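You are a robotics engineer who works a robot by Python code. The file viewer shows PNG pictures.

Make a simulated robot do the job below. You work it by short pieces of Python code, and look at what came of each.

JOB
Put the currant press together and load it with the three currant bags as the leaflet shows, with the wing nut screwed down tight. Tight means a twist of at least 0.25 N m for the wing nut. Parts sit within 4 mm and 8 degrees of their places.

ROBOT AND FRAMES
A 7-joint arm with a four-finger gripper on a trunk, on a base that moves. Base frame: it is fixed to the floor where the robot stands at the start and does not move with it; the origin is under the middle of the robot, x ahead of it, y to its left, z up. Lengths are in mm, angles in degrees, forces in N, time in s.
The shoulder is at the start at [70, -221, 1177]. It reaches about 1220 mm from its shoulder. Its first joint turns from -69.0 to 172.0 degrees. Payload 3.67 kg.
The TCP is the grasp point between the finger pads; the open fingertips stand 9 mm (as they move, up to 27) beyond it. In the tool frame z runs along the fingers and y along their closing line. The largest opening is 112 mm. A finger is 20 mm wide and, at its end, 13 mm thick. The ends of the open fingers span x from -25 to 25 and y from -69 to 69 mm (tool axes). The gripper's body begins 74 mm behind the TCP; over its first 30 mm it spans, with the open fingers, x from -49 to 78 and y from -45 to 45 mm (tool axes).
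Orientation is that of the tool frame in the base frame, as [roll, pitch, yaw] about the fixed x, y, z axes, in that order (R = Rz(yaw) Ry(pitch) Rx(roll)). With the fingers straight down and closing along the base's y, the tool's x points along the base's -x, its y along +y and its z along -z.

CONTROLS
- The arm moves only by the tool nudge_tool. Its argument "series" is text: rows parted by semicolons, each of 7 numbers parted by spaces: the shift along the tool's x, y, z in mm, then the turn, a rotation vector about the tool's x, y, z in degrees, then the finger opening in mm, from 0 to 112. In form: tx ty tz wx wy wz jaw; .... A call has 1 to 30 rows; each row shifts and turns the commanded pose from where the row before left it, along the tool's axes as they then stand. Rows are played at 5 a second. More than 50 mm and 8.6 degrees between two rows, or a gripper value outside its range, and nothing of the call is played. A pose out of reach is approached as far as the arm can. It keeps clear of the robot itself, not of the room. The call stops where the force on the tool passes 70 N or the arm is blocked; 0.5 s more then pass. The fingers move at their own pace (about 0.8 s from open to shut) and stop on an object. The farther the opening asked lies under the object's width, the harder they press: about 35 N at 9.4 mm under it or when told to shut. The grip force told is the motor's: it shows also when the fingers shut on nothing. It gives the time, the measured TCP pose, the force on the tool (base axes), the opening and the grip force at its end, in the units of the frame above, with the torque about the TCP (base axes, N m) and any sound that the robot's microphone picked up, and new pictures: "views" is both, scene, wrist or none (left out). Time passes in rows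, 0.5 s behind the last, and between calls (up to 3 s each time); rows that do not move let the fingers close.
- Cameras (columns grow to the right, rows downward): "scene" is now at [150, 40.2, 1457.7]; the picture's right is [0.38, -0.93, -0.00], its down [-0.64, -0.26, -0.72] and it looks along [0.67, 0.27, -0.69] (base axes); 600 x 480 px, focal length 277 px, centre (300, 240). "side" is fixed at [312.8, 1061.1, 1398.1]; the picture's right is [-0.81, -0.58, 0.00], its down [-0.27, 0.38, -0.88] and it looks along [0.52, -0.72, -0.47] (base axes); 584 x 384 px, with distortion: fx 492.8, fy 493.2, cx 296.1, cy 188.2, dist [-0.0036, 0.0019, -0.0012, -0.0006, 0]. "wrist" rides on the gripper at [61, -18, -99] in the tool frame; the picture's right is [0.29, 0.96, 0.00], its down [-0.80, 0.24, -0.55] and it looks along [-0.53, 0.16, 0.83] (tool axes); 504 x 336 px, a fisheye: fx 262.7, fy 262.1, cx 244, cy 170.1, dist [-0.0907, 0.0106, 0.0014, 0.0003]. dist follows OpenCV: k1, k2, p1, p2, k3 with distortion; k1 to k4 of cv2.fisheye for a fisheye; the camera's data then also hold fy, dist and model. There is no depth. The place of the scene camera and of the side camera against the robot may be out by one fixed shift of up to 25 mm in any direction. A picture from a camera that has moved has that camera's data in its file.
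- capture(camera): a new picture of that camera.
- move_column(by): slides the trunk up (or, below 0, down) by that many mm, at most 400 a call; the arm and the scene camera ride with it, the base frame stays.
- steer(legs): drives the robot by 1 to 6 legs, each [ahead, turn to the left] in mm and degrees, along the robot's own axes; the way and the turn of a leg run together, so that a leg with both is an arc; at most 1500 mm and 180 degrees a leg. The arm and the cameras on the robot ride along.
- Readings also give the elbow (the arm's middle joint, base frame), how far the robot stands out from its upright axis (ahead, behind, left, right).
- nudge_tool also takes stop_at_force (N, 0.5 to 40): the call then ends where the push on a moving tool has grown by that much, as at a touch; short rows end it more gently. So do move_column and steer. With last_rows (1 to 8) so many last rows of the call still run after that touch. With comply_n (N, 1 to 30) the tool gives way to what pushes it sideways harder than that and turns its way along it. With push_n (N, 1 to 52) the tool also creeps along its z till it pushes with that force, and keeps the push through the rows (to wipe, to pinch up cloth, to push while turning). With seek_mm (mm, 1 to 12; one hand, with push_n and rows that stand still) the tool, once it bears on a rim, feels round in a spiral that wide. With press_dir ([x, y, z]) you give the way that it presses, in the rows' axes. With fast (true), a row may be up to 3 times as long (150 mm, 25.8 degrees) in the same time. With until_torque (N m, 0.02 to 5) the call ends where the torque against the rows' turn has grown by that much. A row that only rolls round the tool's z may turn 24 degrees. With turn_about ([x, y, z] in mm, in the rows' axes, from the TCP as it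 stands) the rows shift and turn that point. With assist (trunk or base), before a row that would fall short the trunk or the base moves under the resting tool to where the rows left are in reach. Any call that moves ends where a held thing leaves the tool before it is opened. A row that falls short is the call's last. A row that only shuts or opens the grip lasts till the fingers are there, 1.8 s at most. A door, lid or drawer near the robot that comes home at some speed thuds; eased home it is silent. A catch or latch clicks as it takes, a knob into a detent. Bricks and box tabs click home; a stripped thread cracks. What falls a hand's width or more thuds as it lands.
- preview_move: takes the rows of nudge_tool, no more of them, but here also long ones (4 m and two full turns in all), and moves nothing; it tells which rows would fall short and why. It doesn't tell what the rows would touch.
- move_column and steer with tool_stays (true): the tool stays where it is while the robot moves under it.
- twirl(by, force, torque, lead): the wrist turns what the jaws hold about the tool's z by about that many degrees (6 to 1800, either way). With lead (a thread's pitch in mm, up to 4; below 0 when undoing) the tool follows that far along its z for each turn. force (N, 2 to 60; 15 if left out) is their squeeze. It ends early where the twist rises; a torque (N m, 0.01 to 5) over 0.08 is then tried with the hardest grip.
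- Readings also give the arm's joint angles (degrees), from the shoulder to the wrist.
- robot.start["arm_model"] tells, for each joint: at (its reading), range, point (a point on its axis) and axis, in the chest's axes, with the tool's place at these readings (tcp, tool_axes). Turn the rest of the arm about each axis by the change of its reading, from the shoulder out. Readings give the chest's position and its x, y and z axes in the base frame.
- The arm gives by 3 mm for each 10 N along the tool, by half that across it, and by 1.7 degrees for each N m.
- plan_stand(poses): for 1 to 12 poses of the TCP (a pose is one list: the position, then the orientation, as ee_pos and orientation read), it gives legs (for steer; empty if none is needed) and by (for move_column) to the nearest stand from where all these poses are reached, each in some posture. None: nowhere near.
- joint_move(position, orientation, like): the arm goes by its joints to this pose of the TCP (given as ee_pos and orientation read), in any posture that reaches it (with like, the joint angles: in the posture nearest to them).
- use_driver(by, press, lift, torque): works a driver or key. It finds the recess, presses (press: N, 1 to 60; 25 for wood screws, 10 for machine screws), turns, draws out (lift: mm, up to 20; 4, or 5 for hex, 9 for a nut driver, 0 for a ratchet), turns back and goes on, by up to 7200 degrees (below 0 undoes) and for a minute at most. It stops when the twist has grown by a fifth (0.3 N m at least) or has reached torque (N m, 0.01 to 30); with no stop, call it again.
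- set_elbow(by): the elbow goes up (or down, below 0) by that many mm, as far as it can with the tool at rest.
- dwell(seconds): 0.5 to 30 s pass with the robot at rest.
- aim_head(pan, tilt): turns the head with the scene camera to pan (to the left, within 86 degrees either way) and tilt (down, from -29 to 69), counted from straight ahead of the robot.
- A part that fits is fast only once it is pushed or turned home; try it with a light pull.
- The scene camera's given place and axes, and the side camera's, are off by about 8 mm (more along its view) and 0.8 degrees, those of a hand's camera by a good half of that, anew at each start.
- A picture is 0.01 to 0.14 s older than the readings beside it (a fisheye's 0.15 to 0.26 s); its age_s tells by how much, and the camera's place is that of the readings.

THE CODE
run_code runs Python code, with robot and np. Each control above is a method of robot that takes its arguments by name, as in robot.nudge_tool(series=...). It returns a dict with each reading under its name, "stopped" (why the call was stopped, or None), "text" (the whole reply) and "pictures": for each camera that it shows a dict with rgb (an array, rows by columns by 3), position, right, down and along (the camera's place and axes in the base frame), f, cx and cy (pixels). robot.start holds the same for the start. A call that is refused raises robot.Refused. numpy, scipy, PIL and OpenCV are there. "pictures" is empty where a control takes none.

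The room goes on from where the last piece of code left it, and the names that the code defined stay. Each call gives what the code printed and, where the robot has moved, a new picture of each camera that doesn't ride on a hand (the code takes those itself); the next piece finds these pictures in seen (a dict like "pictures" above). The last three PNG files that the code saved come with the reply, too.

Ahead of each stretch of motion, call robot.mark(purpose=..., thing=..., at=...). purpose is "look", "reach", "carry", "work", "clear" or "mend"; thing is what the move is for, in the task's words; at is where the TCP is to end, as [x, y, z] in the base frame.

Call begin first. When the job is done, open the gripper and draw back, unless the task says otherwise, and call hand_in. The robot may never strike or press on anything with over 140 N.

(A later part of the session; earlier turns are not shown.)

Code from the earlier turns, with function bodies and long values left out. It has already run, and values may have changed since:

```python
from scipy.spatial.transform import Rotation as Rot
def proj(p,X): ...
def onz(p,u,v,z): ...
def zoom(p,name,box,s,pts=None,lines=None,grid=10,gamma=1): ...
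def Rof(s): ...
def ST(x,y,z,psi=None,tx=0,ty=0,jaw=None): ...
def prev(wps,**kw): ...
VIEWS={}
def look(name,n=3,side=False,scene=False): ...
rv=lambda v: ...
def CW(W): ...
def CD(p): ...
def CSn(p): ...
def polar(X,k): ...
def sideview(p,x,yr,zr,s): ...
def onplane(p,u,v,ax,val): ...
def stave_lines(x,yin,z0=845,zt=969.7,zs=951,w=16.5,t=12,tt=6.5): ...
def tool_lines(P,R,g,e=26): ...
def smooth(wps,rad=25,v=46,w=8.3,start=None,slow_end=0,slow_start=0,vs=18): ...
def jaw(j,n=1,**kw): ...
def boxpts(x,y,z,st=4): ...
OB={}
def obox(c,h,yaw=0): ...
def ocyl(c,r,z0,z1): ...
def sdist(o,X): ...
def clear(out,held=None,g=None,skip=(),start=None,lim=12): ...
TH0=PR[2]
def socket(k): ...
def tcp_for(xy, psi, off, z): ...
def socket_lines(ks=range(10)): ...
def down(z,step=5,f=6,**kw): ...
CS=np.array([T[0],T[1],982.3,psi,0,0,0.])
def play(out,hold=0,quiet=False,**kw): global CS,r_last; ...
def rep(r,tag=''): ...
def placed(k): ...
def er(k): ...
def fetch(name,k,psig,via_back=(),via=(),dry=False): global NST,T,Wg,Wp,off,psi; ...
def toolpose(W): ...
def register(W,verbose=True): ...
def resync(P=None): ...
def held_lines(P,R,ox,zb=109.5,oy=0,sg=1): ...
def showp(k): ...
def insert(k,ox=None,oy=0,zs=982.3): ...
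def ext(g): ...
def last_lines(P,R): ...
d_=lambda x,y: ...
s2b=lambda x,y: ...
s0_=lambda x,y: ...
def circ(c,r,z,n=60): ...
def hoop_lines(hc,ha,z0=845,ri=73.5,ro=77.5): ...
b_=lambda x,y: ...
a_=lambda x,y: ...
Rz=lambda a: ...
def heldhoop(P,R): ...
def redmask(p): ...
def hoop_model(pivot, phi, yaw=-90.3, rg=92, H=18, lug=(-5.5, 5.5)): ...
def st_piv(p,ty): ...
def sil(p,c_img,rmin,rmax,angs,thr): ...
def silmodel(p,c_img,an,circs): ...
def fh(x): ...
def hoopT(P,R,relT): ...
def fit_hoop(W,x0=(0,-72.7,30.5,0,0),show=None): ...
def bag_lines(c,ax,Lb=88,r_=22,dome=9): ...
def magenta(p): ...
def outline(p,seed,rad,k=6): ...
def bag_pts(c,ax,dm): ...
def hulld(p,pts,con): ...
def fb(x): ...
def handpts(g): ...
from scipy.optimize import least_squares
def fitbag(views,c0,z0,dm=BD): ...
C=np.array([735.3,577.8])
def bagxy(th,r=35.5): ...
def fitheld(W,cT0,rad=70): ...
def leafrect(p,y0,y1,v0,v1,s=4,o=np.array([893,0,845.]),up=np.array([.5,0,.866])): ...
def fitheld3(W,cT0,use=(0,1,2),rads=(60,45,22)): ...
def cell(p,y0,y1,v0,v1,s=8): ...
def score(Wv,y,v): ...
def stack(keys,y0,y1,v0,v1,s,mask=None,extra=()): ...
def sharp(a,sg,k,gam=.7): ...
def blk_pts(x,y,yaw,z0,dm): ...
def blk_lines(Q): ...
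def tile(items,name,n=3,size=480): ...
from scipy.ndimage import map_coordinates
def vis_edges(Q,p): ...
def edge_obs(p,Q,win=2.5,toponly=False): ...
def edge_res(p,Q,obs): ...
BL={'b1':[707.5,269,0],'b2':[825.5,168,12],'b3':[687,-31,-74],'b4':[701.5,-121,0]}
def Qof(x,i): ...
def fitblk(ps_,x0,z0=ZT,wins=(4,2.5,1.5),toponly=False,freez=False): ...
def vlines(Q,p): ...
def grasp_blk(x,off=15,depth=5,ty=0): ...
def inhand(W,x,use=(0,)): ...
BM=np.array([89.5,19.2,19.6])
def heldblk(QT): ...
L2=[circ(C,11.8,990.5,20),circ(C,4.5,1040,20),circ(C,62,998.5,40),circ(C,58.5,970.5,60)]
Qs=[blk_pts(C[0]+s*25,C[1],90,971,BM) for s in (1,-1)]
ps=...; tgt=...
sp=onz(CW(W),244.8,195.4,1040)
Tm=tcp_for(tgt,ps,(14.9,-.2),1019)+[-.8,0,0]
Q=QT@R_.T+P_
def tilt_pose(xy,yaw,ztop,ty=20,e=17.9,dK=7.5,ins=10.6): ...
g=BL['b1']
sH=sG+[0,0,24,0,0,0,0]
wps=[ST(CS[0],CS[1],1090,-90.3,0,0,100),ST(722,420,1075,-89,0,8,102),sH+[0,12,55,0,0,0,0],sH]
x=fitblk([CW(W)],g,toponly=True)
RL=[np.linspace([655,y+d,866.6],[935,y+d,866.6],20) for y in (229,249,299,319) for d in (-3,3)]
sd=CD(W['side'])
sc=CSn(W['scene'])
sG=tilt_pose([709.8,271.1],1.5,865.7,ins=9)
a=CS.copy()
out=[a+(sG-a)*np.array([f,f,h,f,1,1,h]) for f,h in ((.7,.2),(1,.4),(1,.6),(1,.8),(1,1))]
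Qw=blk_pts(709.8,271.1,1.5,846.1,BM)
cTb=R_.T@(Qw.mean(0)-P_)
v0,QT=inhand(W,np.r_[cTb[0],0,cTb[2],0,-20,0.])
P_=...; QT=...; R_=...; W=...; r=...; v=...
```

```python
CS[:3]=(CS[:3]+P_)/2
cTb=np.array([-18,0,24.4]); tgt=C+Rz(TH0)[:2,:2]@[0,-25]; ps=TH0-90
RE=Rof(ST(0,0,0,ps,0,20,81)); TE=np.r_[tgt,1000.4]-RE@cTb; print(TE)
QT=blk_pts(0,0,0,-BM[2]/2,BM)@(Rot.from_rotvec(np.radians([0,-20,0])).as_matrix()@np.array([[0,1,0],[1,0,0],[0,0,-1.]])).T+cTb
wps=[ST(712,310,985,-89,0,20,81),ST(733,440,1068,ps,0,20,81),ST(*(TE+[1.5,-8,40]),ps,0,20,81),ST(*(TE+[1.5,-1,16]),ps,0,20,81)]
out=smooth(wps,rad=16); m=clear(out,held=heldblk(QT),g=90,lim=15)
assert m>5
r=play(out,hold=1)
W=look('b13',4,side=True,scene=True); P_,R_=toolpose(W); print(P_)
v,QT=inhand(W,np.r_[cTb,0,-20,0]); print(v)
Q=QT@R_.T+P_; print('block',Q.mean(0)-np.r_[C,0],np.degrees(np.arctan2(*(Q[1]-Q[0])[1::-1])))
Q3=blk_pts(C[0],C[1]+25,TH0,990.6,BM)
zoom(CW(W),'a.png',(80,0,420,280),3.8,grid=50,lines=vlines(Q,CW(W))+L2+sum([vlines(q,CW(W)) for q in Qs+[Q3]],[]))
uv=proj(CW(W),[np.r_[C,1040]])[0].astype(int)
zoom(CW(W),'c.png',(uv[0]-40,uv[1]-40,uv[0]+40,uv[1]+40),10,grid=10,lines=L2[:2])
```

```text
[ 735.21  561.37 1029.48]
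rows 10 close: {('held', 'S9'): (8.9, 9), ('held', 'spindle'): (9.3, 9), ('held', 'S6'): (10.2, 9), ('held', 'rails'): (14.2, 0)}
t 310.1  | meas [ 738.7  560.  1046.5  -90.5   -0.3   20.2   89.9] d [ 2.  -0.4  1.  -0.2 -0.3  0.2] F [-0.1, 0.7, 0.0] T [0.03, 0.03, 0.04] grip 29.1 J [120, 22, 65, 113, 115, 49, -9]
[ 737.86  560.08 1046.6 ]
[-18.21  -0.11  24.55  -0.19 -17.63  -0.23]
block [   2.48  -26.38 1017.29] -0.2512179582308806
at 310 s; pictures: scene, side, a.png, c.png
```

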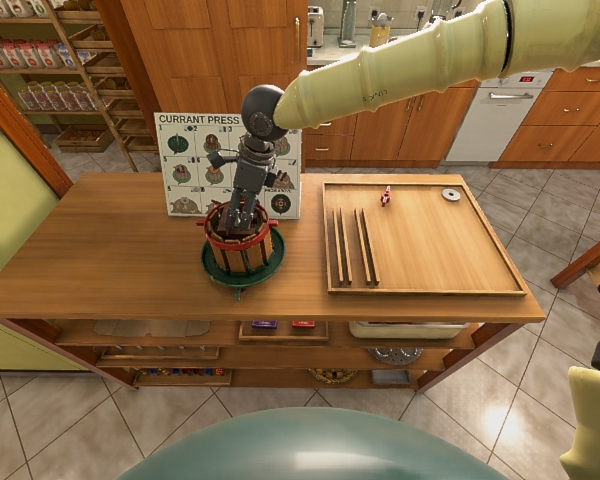

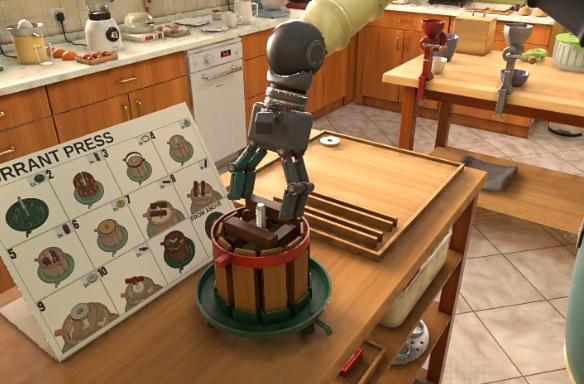

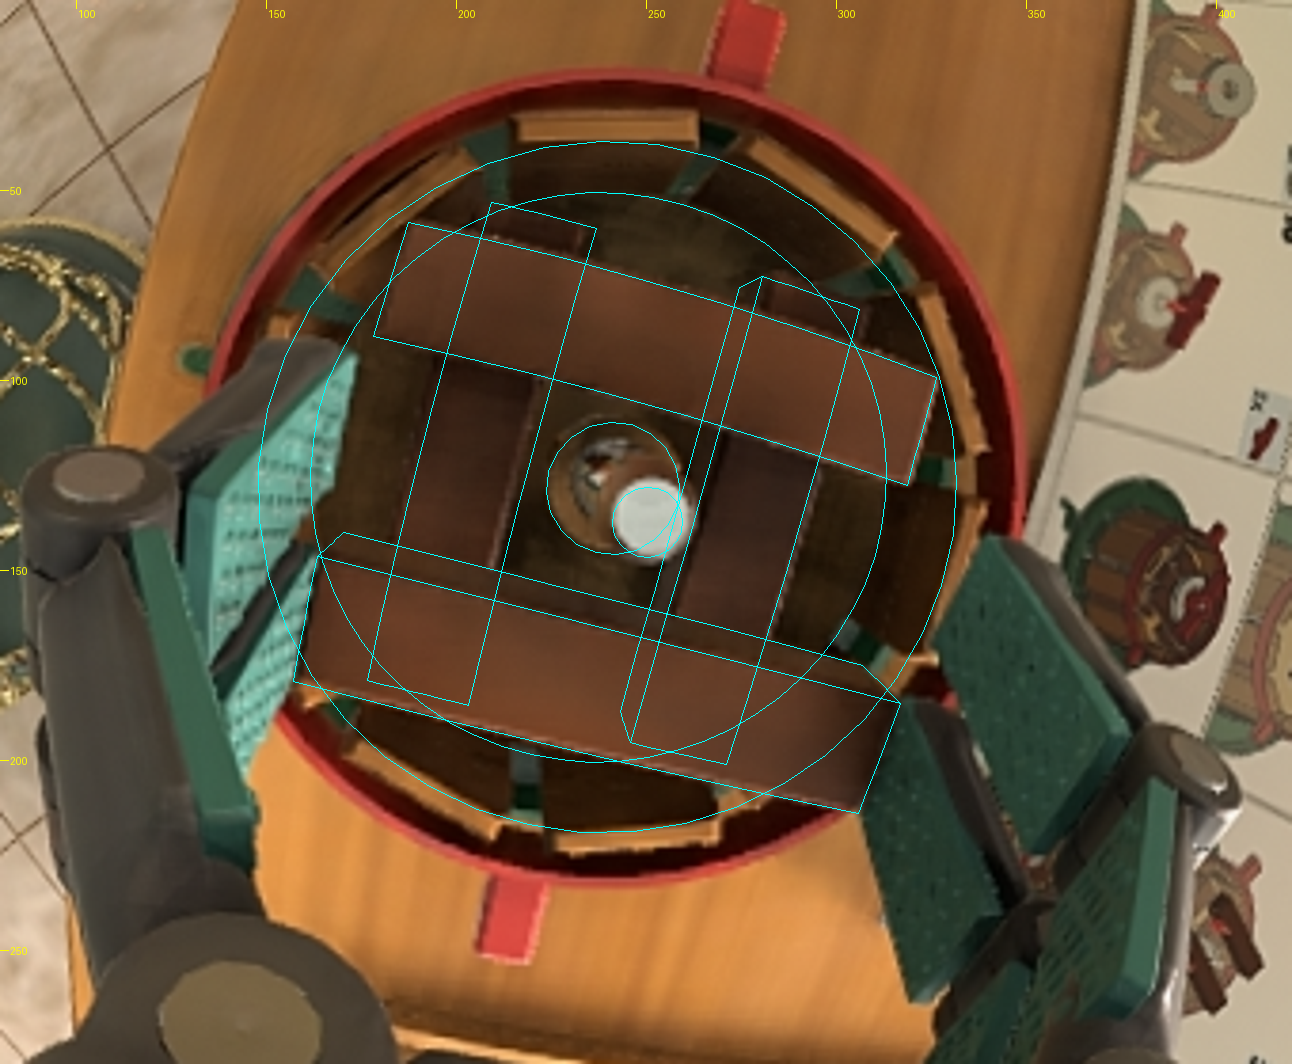

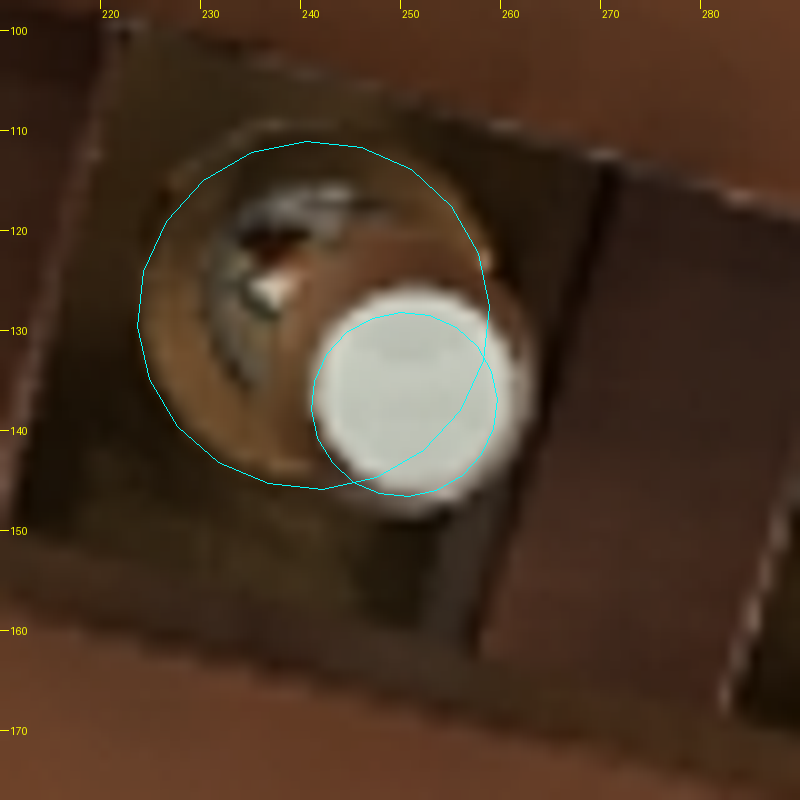

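```python
sp=onz(CW(W),251.5,136.3,1040); print(sp[:2]-C)
CS[:3]=P_-np.r_[sp[:2]-C,0]; CS[3]=-90.5
g=ST(*(TE+[-.4,0,-4.5]),ps,0,20,81)
robot.mark(purpose='carry',thing='block',at=TE.round().tolist())
a=CS.copy()
out=[a+(g-a)*np.array([f,f,h,f,1,1,1]) for f,h in ((.7,.15),(1,.36),(1,.55),(1,.68),(1,.79),(1,.9),(1,1))]
r=play(out,stop_at_force=2.5)
W=look('b14',4,side=True,scene=True); P_,R_=toolpose(W); print(P_)
v,QT=inhand(W,np.r_[cTb,0,-20,0]); print(v)
Q=QT@R_.T+P_; print('block',Q.mean(0)-np.r_[C,0],np.degrees(np.arctan2(*(Q[1]-Q[0])[1::-1])))
Q4=blk_pts(C[0],C[1]-25,TH0,990.6,BM)
zoom(CW(W),'a.png',(80,0,420,280),3.8,grid=50,lines=[circ(C,5,1040,30)]+sum([vlines(q,CW(W)) for q in Qs+[Q3,Q4]],[]))
```

```text
[0.33 0.67]
t 311.9 stopped in row 6: the force on the tool changed by as much a | meas [ 734.6  560.8 1029.1  -90.4   -0.3   20.1   89.9] d [-0.2 -0.6  0.  -0.1 -0.3  0.1] F [1.2, -0.2, 0.5] T [-0.01, 0.0, -0.01] grip 29.1 J [119, 21, 64, 113, 114, 47, -8]
[ 734.41  561.8  1029.35]
[-17.89   0.02  24.01   0.35 -18.17   0.11]
block [  -0.83  -24.6  1000.67] -0.42487388995819636
at 312 s; pictures: scene, side, a.png
```

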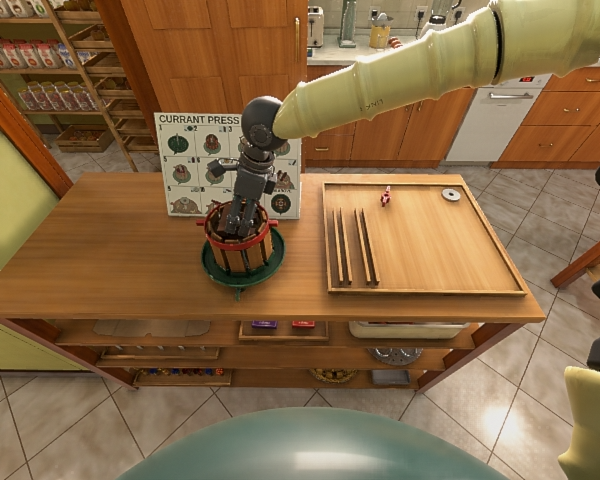

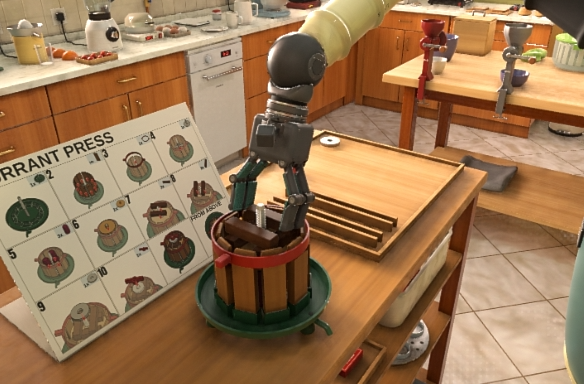

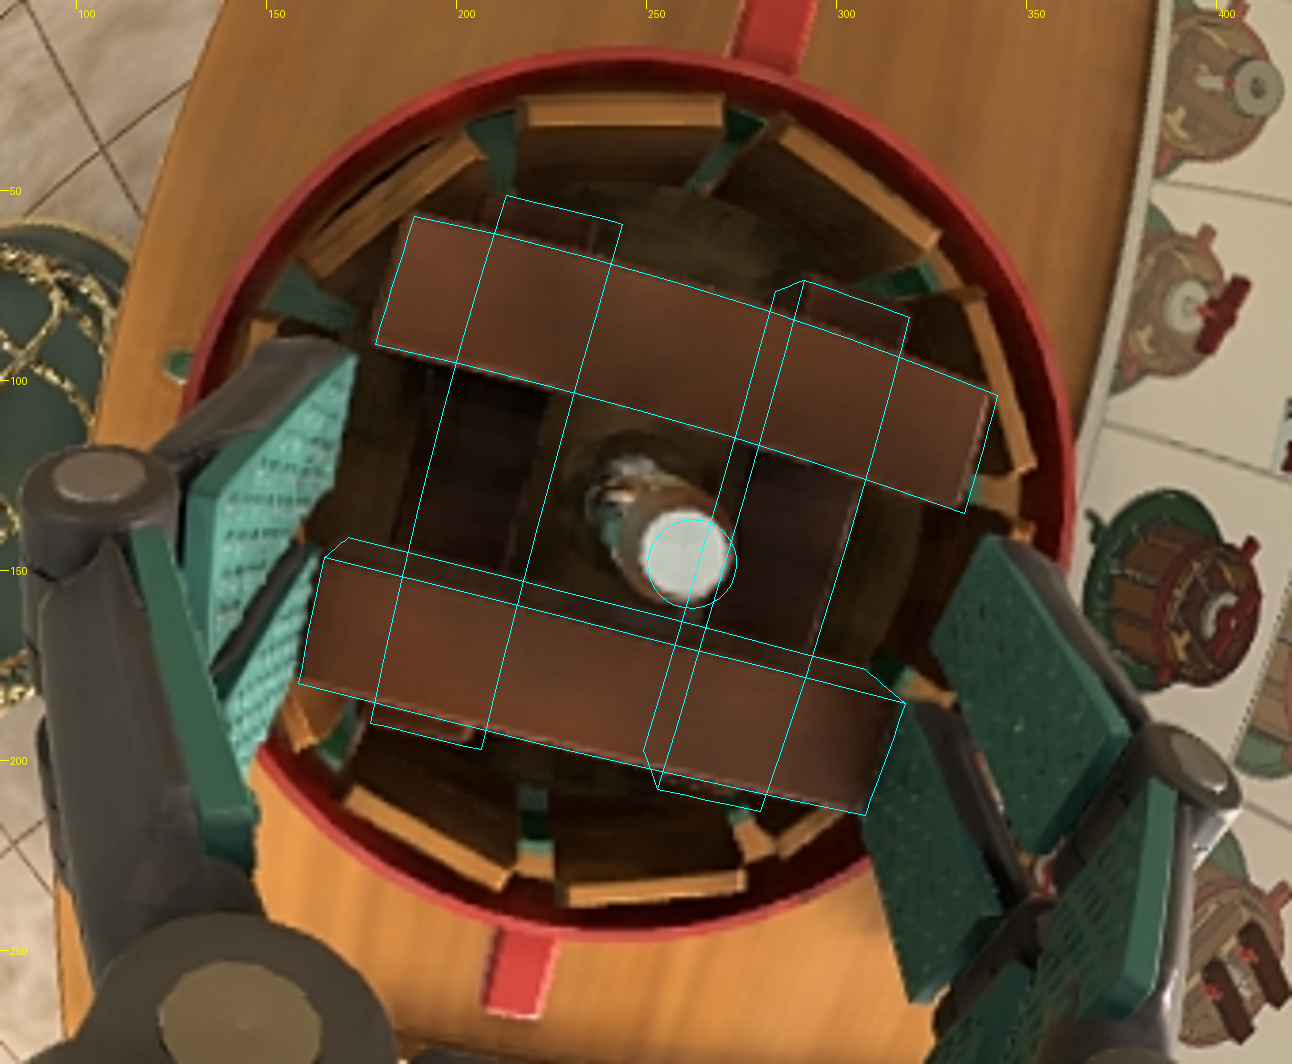

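```python
def circ_obs(p,c,r,z,win=3,n=48,arc=(0,360),R=None):
    I=p['rgb'].astype(float); obs=[]
    for a in np.radians(np.linspace(*arc,n,endpoint=False)):
        e=np.array([np.cos(a),np.sin(a),0]); t3=np.array([-e[1],e[0],0]); X=np.r_[c,z]+r*e
        uv=proj(p,[X,X+t3*.3]); t=uv[1]-uv[0]; t/=np.linalg.norm(t); nn=np.array([-t[1],t[0]])
        s=np.arange(-win-1,win+1.01,.25); S=uv[0]+s[:,None]*nn
        pr=np.stack([map_coordinates(I[...,k],[S[:,1]-.5,S[:,0]-.5],order=1) for k in range(3)],1)
        g=np.linalg.norm(pr[4:]-pr[:-4],axis=1); sg=s[2:-2]; i=np.argmax(g)
        if g[i]<12 or i<2 or i>len(g)-3: continue
        w=g[i-2:i+3]**2; obs.append((e,uv[0]+nn*(sg[i-2:i+3]@w/w.sum()),nn))
    return obs
def circ_res(p,c,r,z,obs):
    if not obs: return np.zeros(0)
    uv=proj(p,np.array([np.r_[c,z]+r*o[0] for o in obs])); return np.array([(u-o[1])@o[2] for u,o in zip(uv,obs)])
ps_=[CW(VIEWS['f0']),CW(VIEWS['f1']),CW(VIEWS['n0']),CD(W['side']),CSn(W['scene'])]
x=np.array([1016,-79,30,853.])
for win in (4,2.5,1.5):
    O=[circ_obs(p,x[:2],x[2],x[3],win if i<3 else min(win,2)) for i,p in enumerate(ps_)]
    x=least_squares(lambda x:np.concatenate([circ_res(p,x[:2],x[2],x[3],o) for p,o in zip(ps_,O)]),x,loss='soft_l1',f_scale=.4).x; print(x)
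WA=x.copy()
Lw=[circ(x[:2],x[2],x[3],40),circ(x[:2],x[2],846,40),circ(x[:2],8,x[3],20)]
its=[(p,Lw[0],Lw) for p in ps_[:4]]
nutc=np.array([991,147.5]); Qn=circ(nutc,45,860,20)
its+=[(p,Qn,None) for p in (CW(VIEWS['f0']),CW(VIEWS['f1']),CD(W['side']),CW(VIEWS['m1']))]
tile(its,'a.png',4,380)
```

```text
[1014.92  -78.93   29.03  855.72]
[1014.92  -78.79   29.05  856.02]
[1014.9   -78.84   29.07  855.92]
at 312 s; pictures: a.png
```

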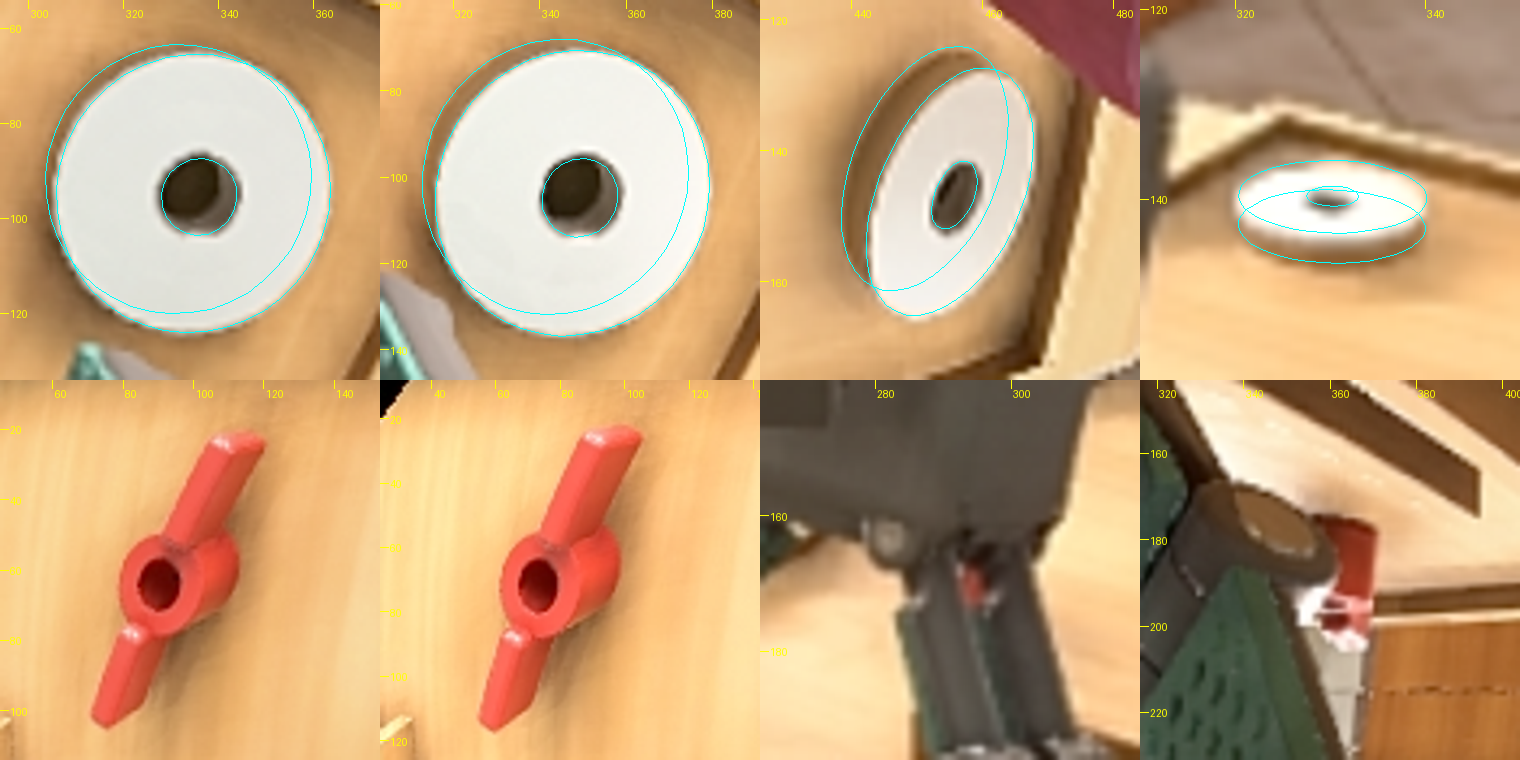

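```python
robot.mark(purpose='clear',thing='block',at=[735,550,1075])
r=jaw(101,1)
CS[:3]=(P_+CS[:3])/2
OB['B4']=obox([735,553,1000.4],[45,9.6,9.8],0)
wc=WA[:2]; ps=-10
wps=[ST(CS[0],CS[1]-6,1085,-90.3,0,20,101),ST(800,400,1070,-70,0,8,92),ST(wc[0]-12,wc[1]+30,950,ps-2,0,0,74),ST(wc[0],wc[1],897,ps,0,0,74)]
out=smooth(wps,rad=22); m=clear(out,lim=12); print(prev(wps+[ST(wc[0],wc[1],870,ps,0,0,74)]))
robot.mark(purpose='reach',thing='washer',at=[1015,-79,872])
r=play(out,hold=1)
W=look('w0',4,side=True,scene=True); P_,R_=toolpose(W); print(P_)
def fitcirc(p,x,wins=(5,2.5,1.5),arc=(0,360),fix=(0,0,5,.3)):
    x0=np.array(x,float); x=x0.copy()
    for win in wins:
        o=circ_obs(p,x[:2],x[2],x[3],win,72,arc)
        x=least_squares(lambda x:np.r_[circ_res(p,x[:2],x[2],x[3],o),(x-x0)*fix],x,loss='soft_l1',f_scale=.4).x
    return x
x=fitcirc(CW(W),WA,fix=(0,0,5,5)); print(x); xh=fitcirc(CW(W),[x[0],x[1],8.4,x[3]],wins=(2,1.5),fix=(0,0,.1,50)); print(xh)
zoom(CW(W),'a.png',(0,0,504,336),2.6,grid=50,lines=[circ(x[:2],x[2],x[3],40),circ(x[:2],x[2],846,40),circ(xh[:2],xh[2],xh[3],20)])
sd=CD(W['side'])
zoom(sd,'b.png',(205,185,325,290),9,grid=50,lines=vlines(Q3,sd)+vlines(Q4,sd),gamma=.7)
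```

```text
t 312.4  | meas [ 734.7  560.7 1028.9  -90.4   -0.3   20.1  100.8] d [-0.1 -0.7 -0.2 -0.1 -0.3  0.1] F [0.4, 0.2, -0.4] T [-0.01, -0.01, 0.0] grip 0.0 J [119, 21, 64, 113, 114, 47, -8]
rows 19 close: {('hand', 'B4'): (8.3, 0)}
every row is in reach
t 317.2  | meas [1016.6  -79.2  897.5  -10.1   -0.3   -0.3   73.6] d [ 1.7 -0.4  0.5 -0.1 -0.3 -0.3] F [0.2, 0.0, -1.0] T [0.0, 0.01, -0.01] grip 0.1 J [103, 51, 60, 70, 105, 74, -153]
[1015.89  -79.44  897.15]
[1016.59  -80.54   29.04  855.92]
[1016.77  -80.66    8.83  855.92]
at 317 s; pictures: scene, side, a.png, b.png
```

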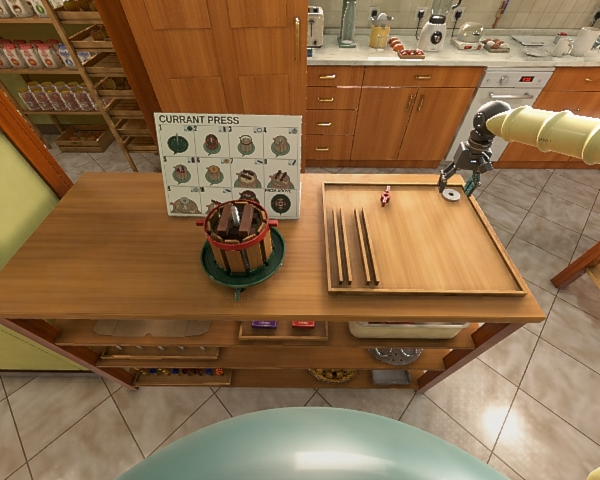

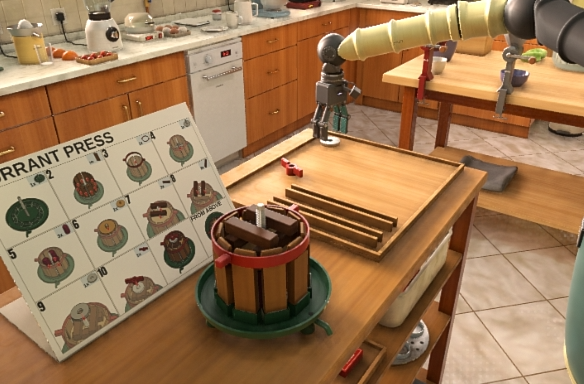

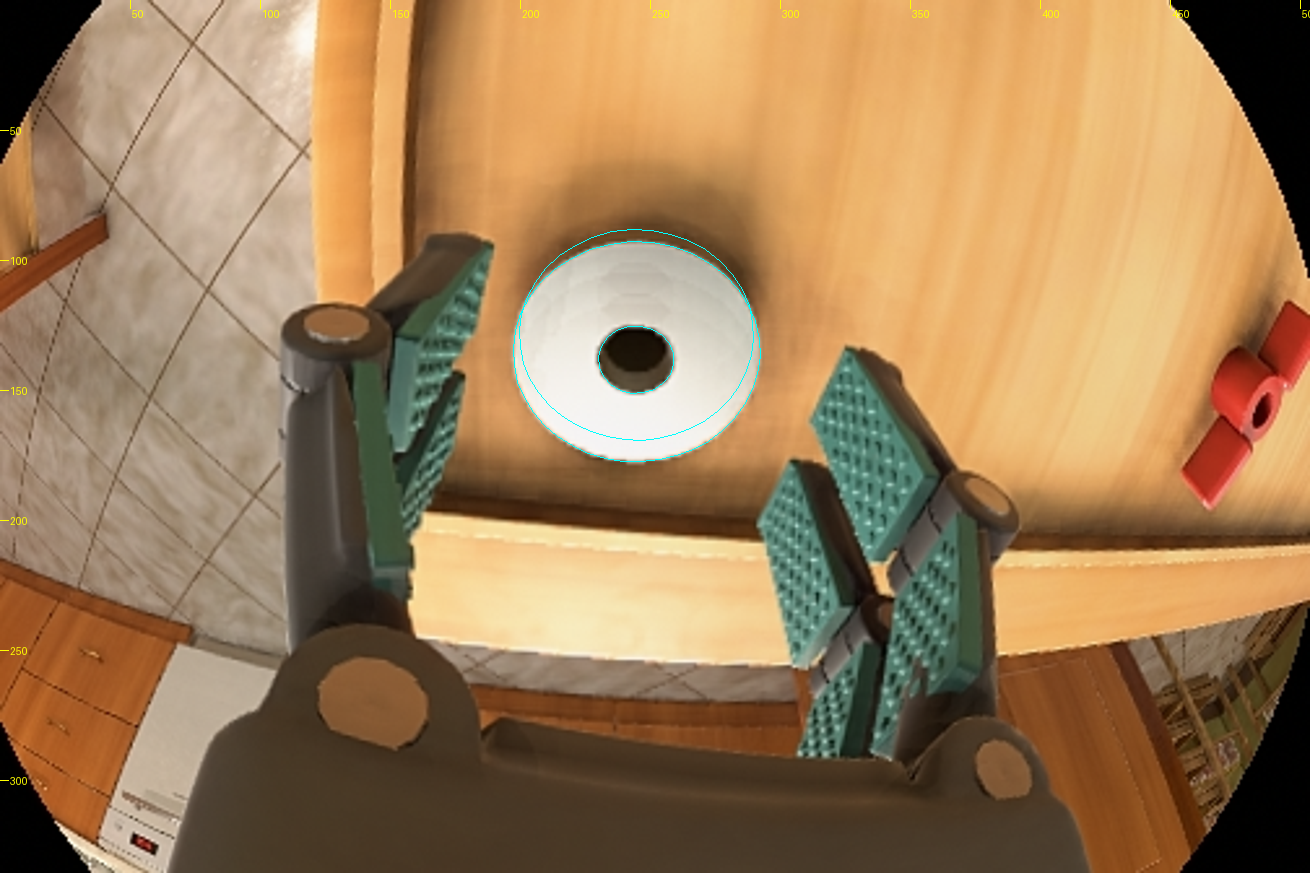

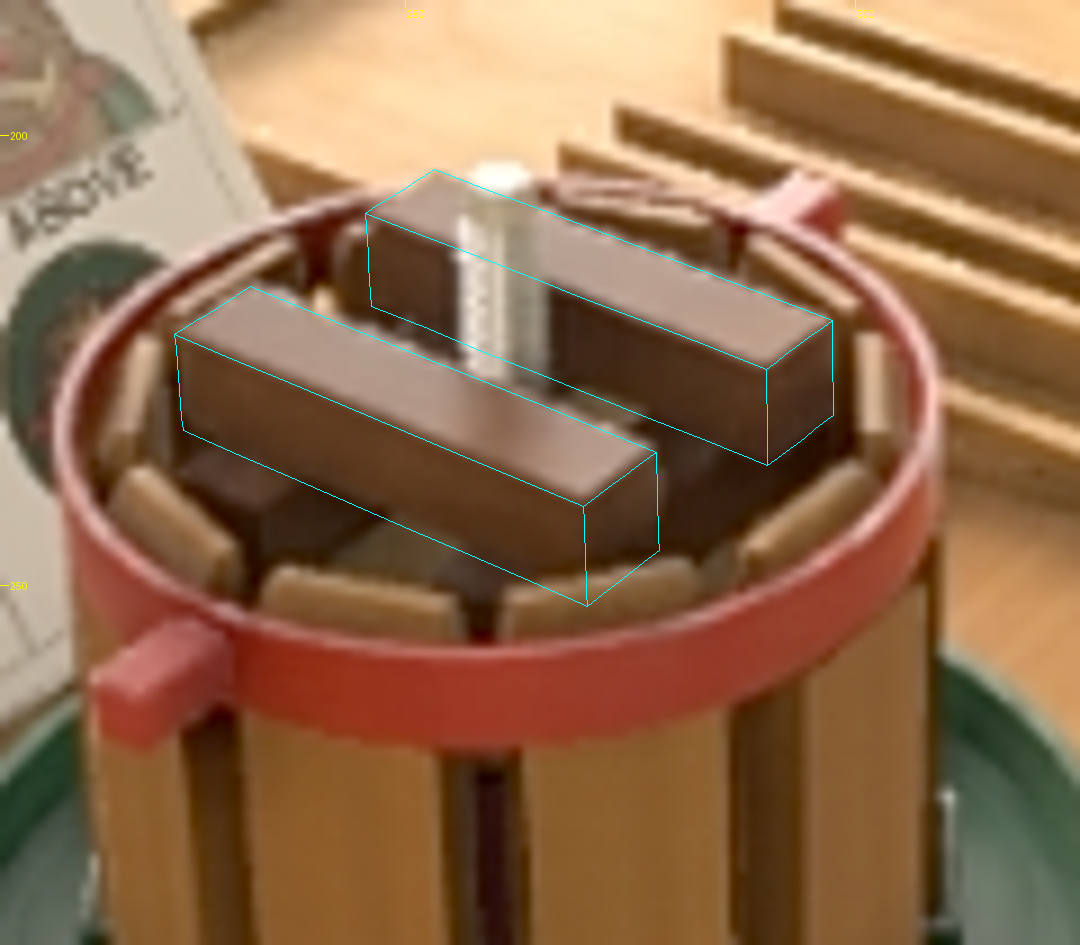

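```python
print(onz(CW(W),413/2.6,200/2.6,846))
CS[:3]=P_; wc=x[:2]
g=ST(wc[0]-.4,wc[1],872.3,ps,0,0,69)
a=CS.copy(); out=[a+(g-a)*np.array([f,f,h,f,1,1,f]) for f,h in ((.7,.2),(1,.4),(1,.6),(1,.8),(1,1))]
r=play(out,stop_at_force=4)
if not r['stopped']: r=jaw(45,2)
W=look('w1',3); P1,R1=toolpose(W); print(P1)
x1=fitcirc(CW(W),[P1[0],P1[1],8.8,855.9],wins=(4,2,1.5),fix=(0,0,5,50)); print(R1.T@(np.r_[x1[:2],x1[3]]-P1))
OB.pop('washer')
robot.mark(purpose='carry',thing='washer',at=[735,578,1037])
r=play([CS+[0,0,10,0,0,0,0],CS+[-2,4,30,0,0,0,0]],hold=1)
W=look('w2',3,side=True); P_,R_=toolpose(W)
dz=P_[2]-P1[2]
x2=fitcirc(CW(W),[P_[0],P_[1],8.8,855.9+dz],wins=(4,2,1.5),fix=(0,0,5,50)); print(R_.T@(np.r_[x2[:2],x2[3]]-P_))
zoom(CW(W),'a.png',(130,50,380,240),5,grid=50,lines=[circ(x2[:2],29.1,x2[3],40),circ(x2[:2],29.1,x2[3]-9.5,40),circ(x2[:2],x2[2],x2[3],20)])
zoom(CD(W['side']),'b.png',(300,100,370,160),14,grid=50)
```

```text
[ 983.87 -137.37  846.  ]
t 318.8  | meas [1015.4  -80.5  874.6  -10.2    0.2   -0.1   68.6] d [-0.8  0.   2.3 -0.2  0.2 -0.1] F [-0.7, 0.7, -0.3] T [0.0, -0.01, 0.0] grip 0.1 J [101, 50, 59, 70, 105, 72, -153]
t 319.6  | meas [1016.7  -79.3  874.2  -10.2   -0.1   -0.1   56.3] d [ 0.5  1.2  1.9 -0.2 -0.1 -0.1] F [0.1, 1.0, 0.6] T [0.01, 0.0, 0.01] grip 34.5 J [101, 50, 59, 69, 105, 72, -153]
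[1015.95  -79.2   874.49]
[-0.26 -0.43 18.59]
t 320.8  | meas [1014.6  -74.9  904.9  -10.2   -0.    -0.1   56.3] d [ 0.4  1.6  2.6 -0.2 -0.  -0.1] F [-0.3, -0.3, -2.3] T [0.01, -0.01, 0.01] grip 34.7 J [104, 50, 60, 71, 105, 74, -152]
[-0.07 -0.42 18.59]
at 321 s; pictures: scene, side, a.png, b.png
```

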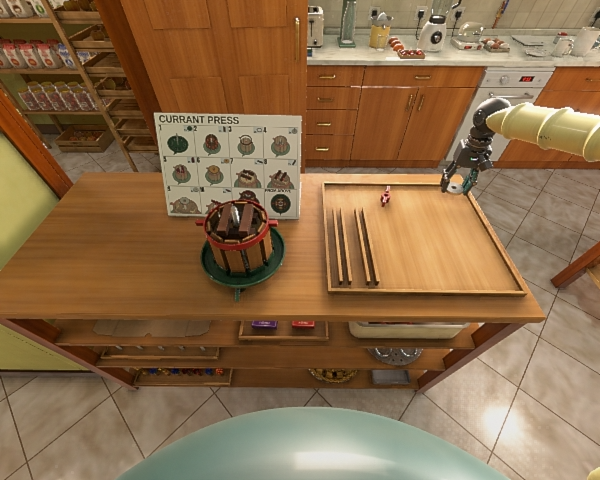

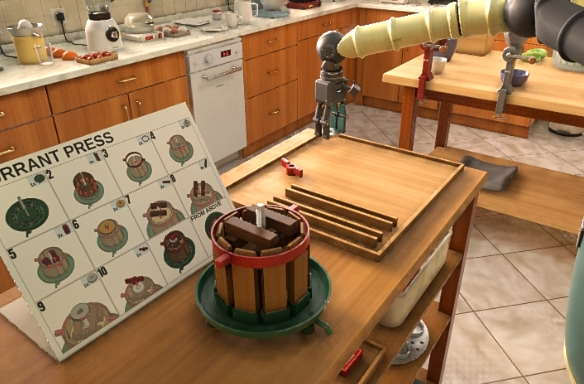

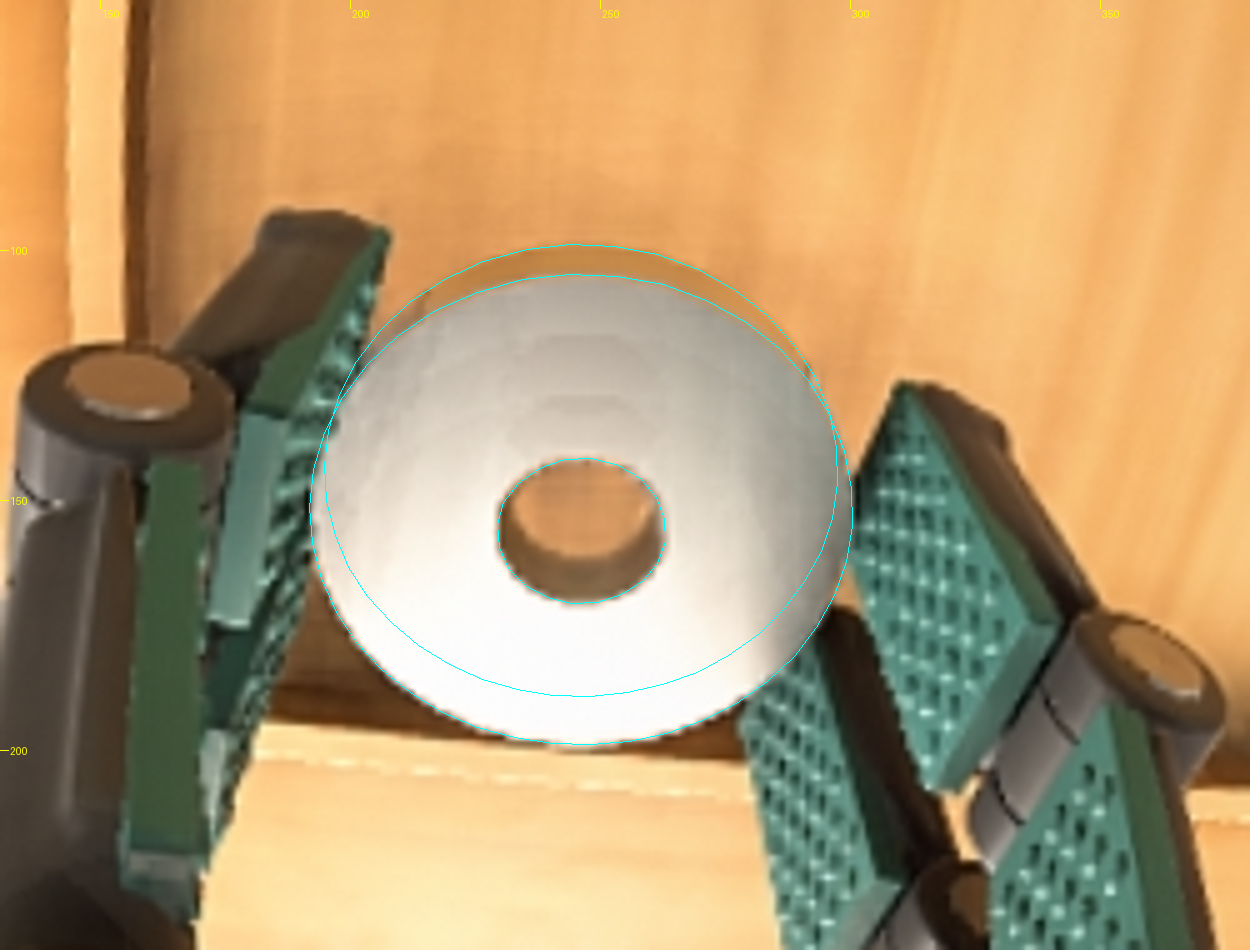

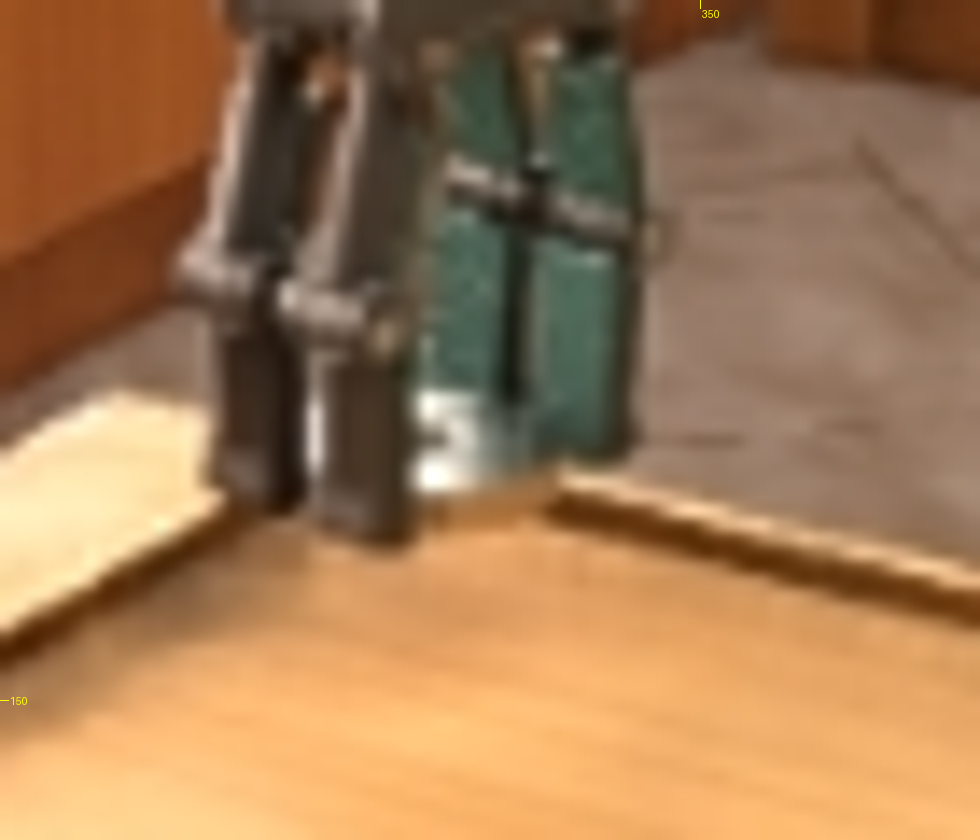

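```python
CS[:3]=P_
heldW=np.vstack([circ([0,0],r_,z,24) for z in (18.6,28) for r_ in (9,19,29)])
ps=-15
wps=[ST(995,-35,965,-10,0,0,45),ST(790,420,1095,ps,0,0,45),ST(C[0]+3,C[1]-6,1095,ps,0,0,45),ST(C[0]+1,C[1]-1,1075,ps,0,0,45)]
out=smooth(wps,rad=20); m=clear(out,held=heldW,g=56,lim=15)
assert m>5
r=play(out,hold=1)
W=look('w3',4,side=True,scene=True); P_,R_=toolpose(W); print(P_,P_[:2]-C)
Lw=[circ([-.1,-.4],r_,z,40)@R_.T+P_ for r_,z in ((29.1,18.6),(8.8,18.6),(8.8,28))]
L3=[circ(C,5,1040,30)]
zoom(CW(W),'a.png',(110,20,390,260),4.5,grid=50,lines=Lw+L3+vlines(Q3,CW(W))+vlines(Q4,CW(W)))
zoom(CW(W),'c.png',(205,115,285,195),10,grid=10,lines=L3)
zoom(CD(W['side']),'b.png',(225,165,305,245),12,grid=50,lines=[circ([0,0],29.1,28,40)@R_.T+P_]+L3)
```

```text
rows 19 close: {('held', 'spindle'): (7.0, 18)}
t 325.2  | meas [ 735.9  577.  1074.4  -14.8   -0.2   -0.2   56.3] d [-0.4  0.2 -0.6  0.2 -0.2 -0.2] F [-0.5, 0.6, -2.3] T [0.0, 0.01, 0.0] grip 35.0 J [118, 14, 72, 105, 114, 74, -80]
[ 735.16  576.61 1074.44] [-0.14 -1.19]
at 325 s; pictures: scene, side, a.png, c.png, b.png
```

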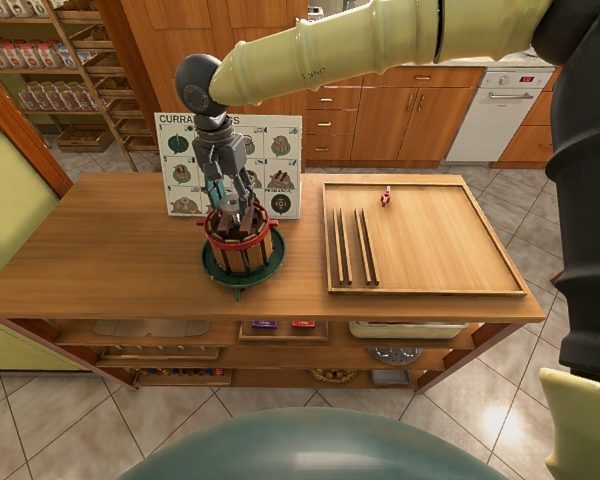

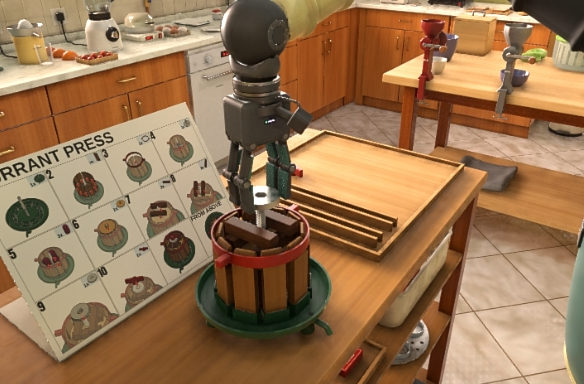

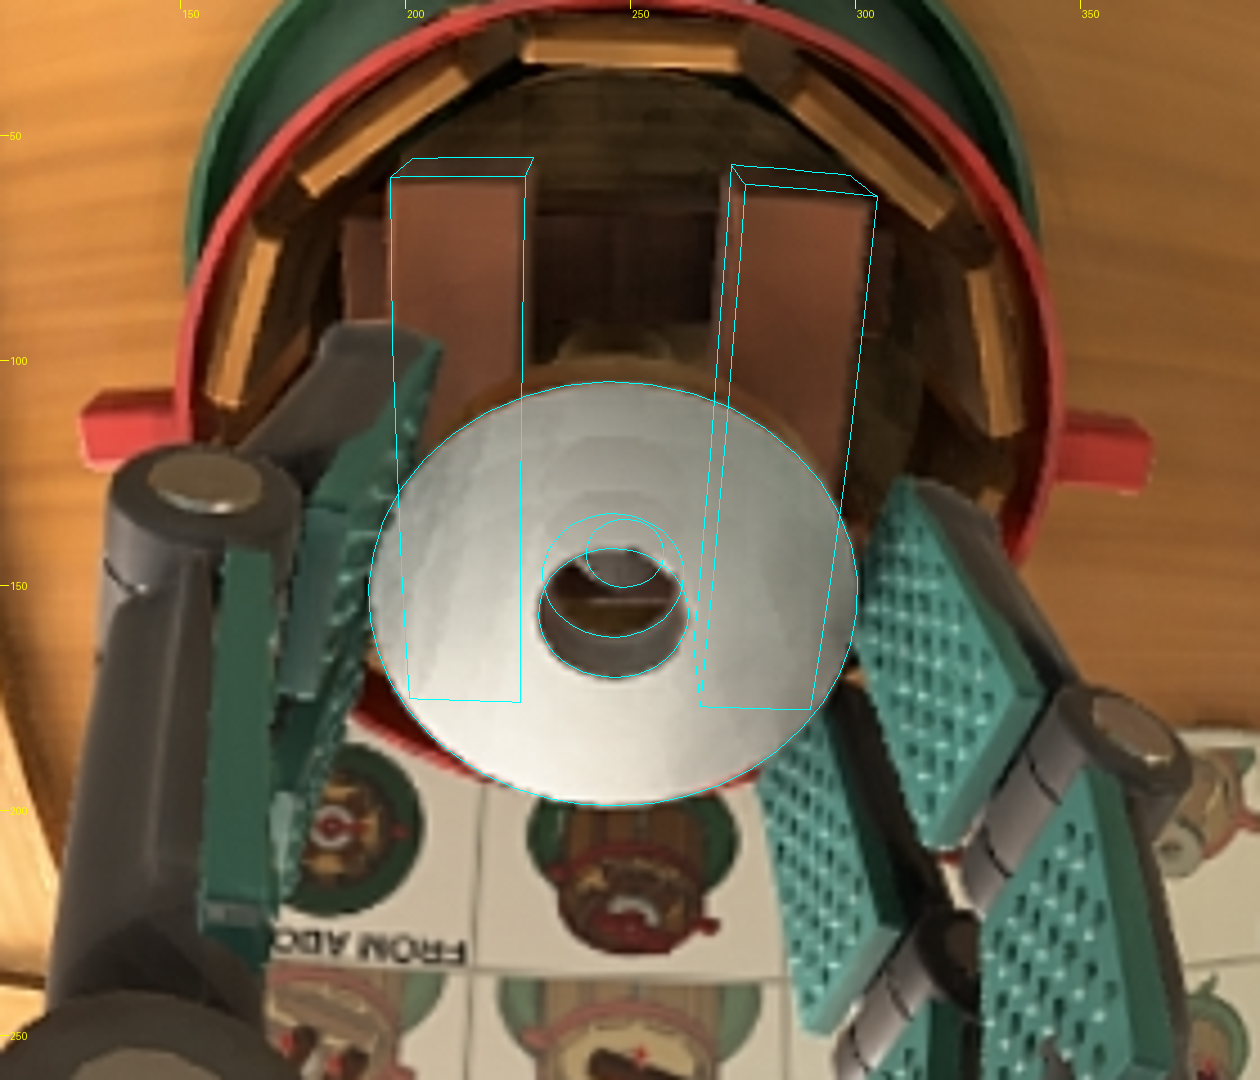

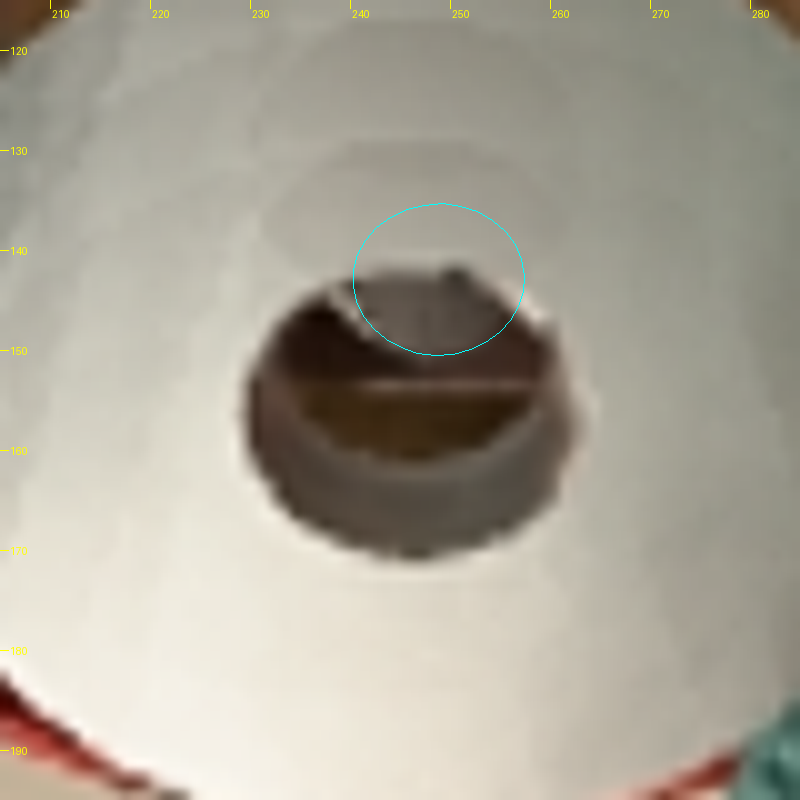

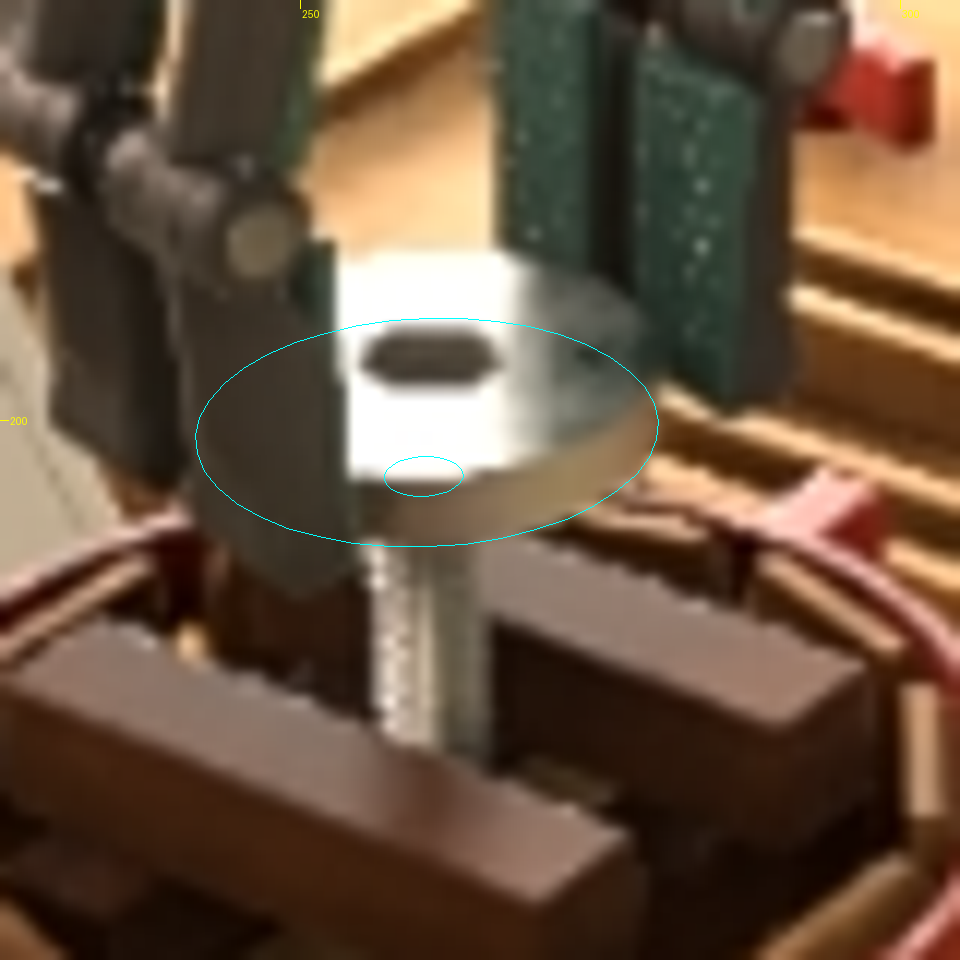

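```python
CS[:3]=P_+[0,.3,0]
tx_,ty_=C[0]-.3,C[1]+.3
zs=[1072,1068,1064,1059,1054,1049,1044,1041,1038,1035.5,1033]
out=[ST(tx_-(1072-z)*.012,ty_,z,ps,0,0,45) for z in zs]
robot.mark(purpose='carry',thing='washer',at=[735,578,1038])
r=play(out,stop_at_force=3.5)
W=look('w4',4,side=True,scene=True); P_,R_=toolpose(W); print(P_,P_[:2]-C)
zoom(CW(W),'a.png',(110,20,390,260),4.5,grid=50,lines=[circ(C,29.1,1019.7,40)]+L3+vlines(Q3,CW(W))+vlines(Q4,CW(W)))
zoom(CD(W['side']),'b.png',(225,175,305,255),12,grid=50,lines=[circ(C,29.1,1010.2,40)]+L3)
```

```text
t 327.9 stopped in row 11: the force on the tool changed by as much  | meas [ 736.1  579.  1039.7  -14.8   -0.2   -0.2   56.3] d [ 1.5  0.9 -0.   0.2 -0.2 -0.2] F [0.2, -0.9, -1.8] T [-0.02, -0.03, 0.0] grip 34.5 J [116, 13, 70, 105, 112, 72, -79]
[ 735.78  578.5  1039.3 ] [0.48 0.7 ]
at 328 s; pictures: scene, side, a.png, b.png
```

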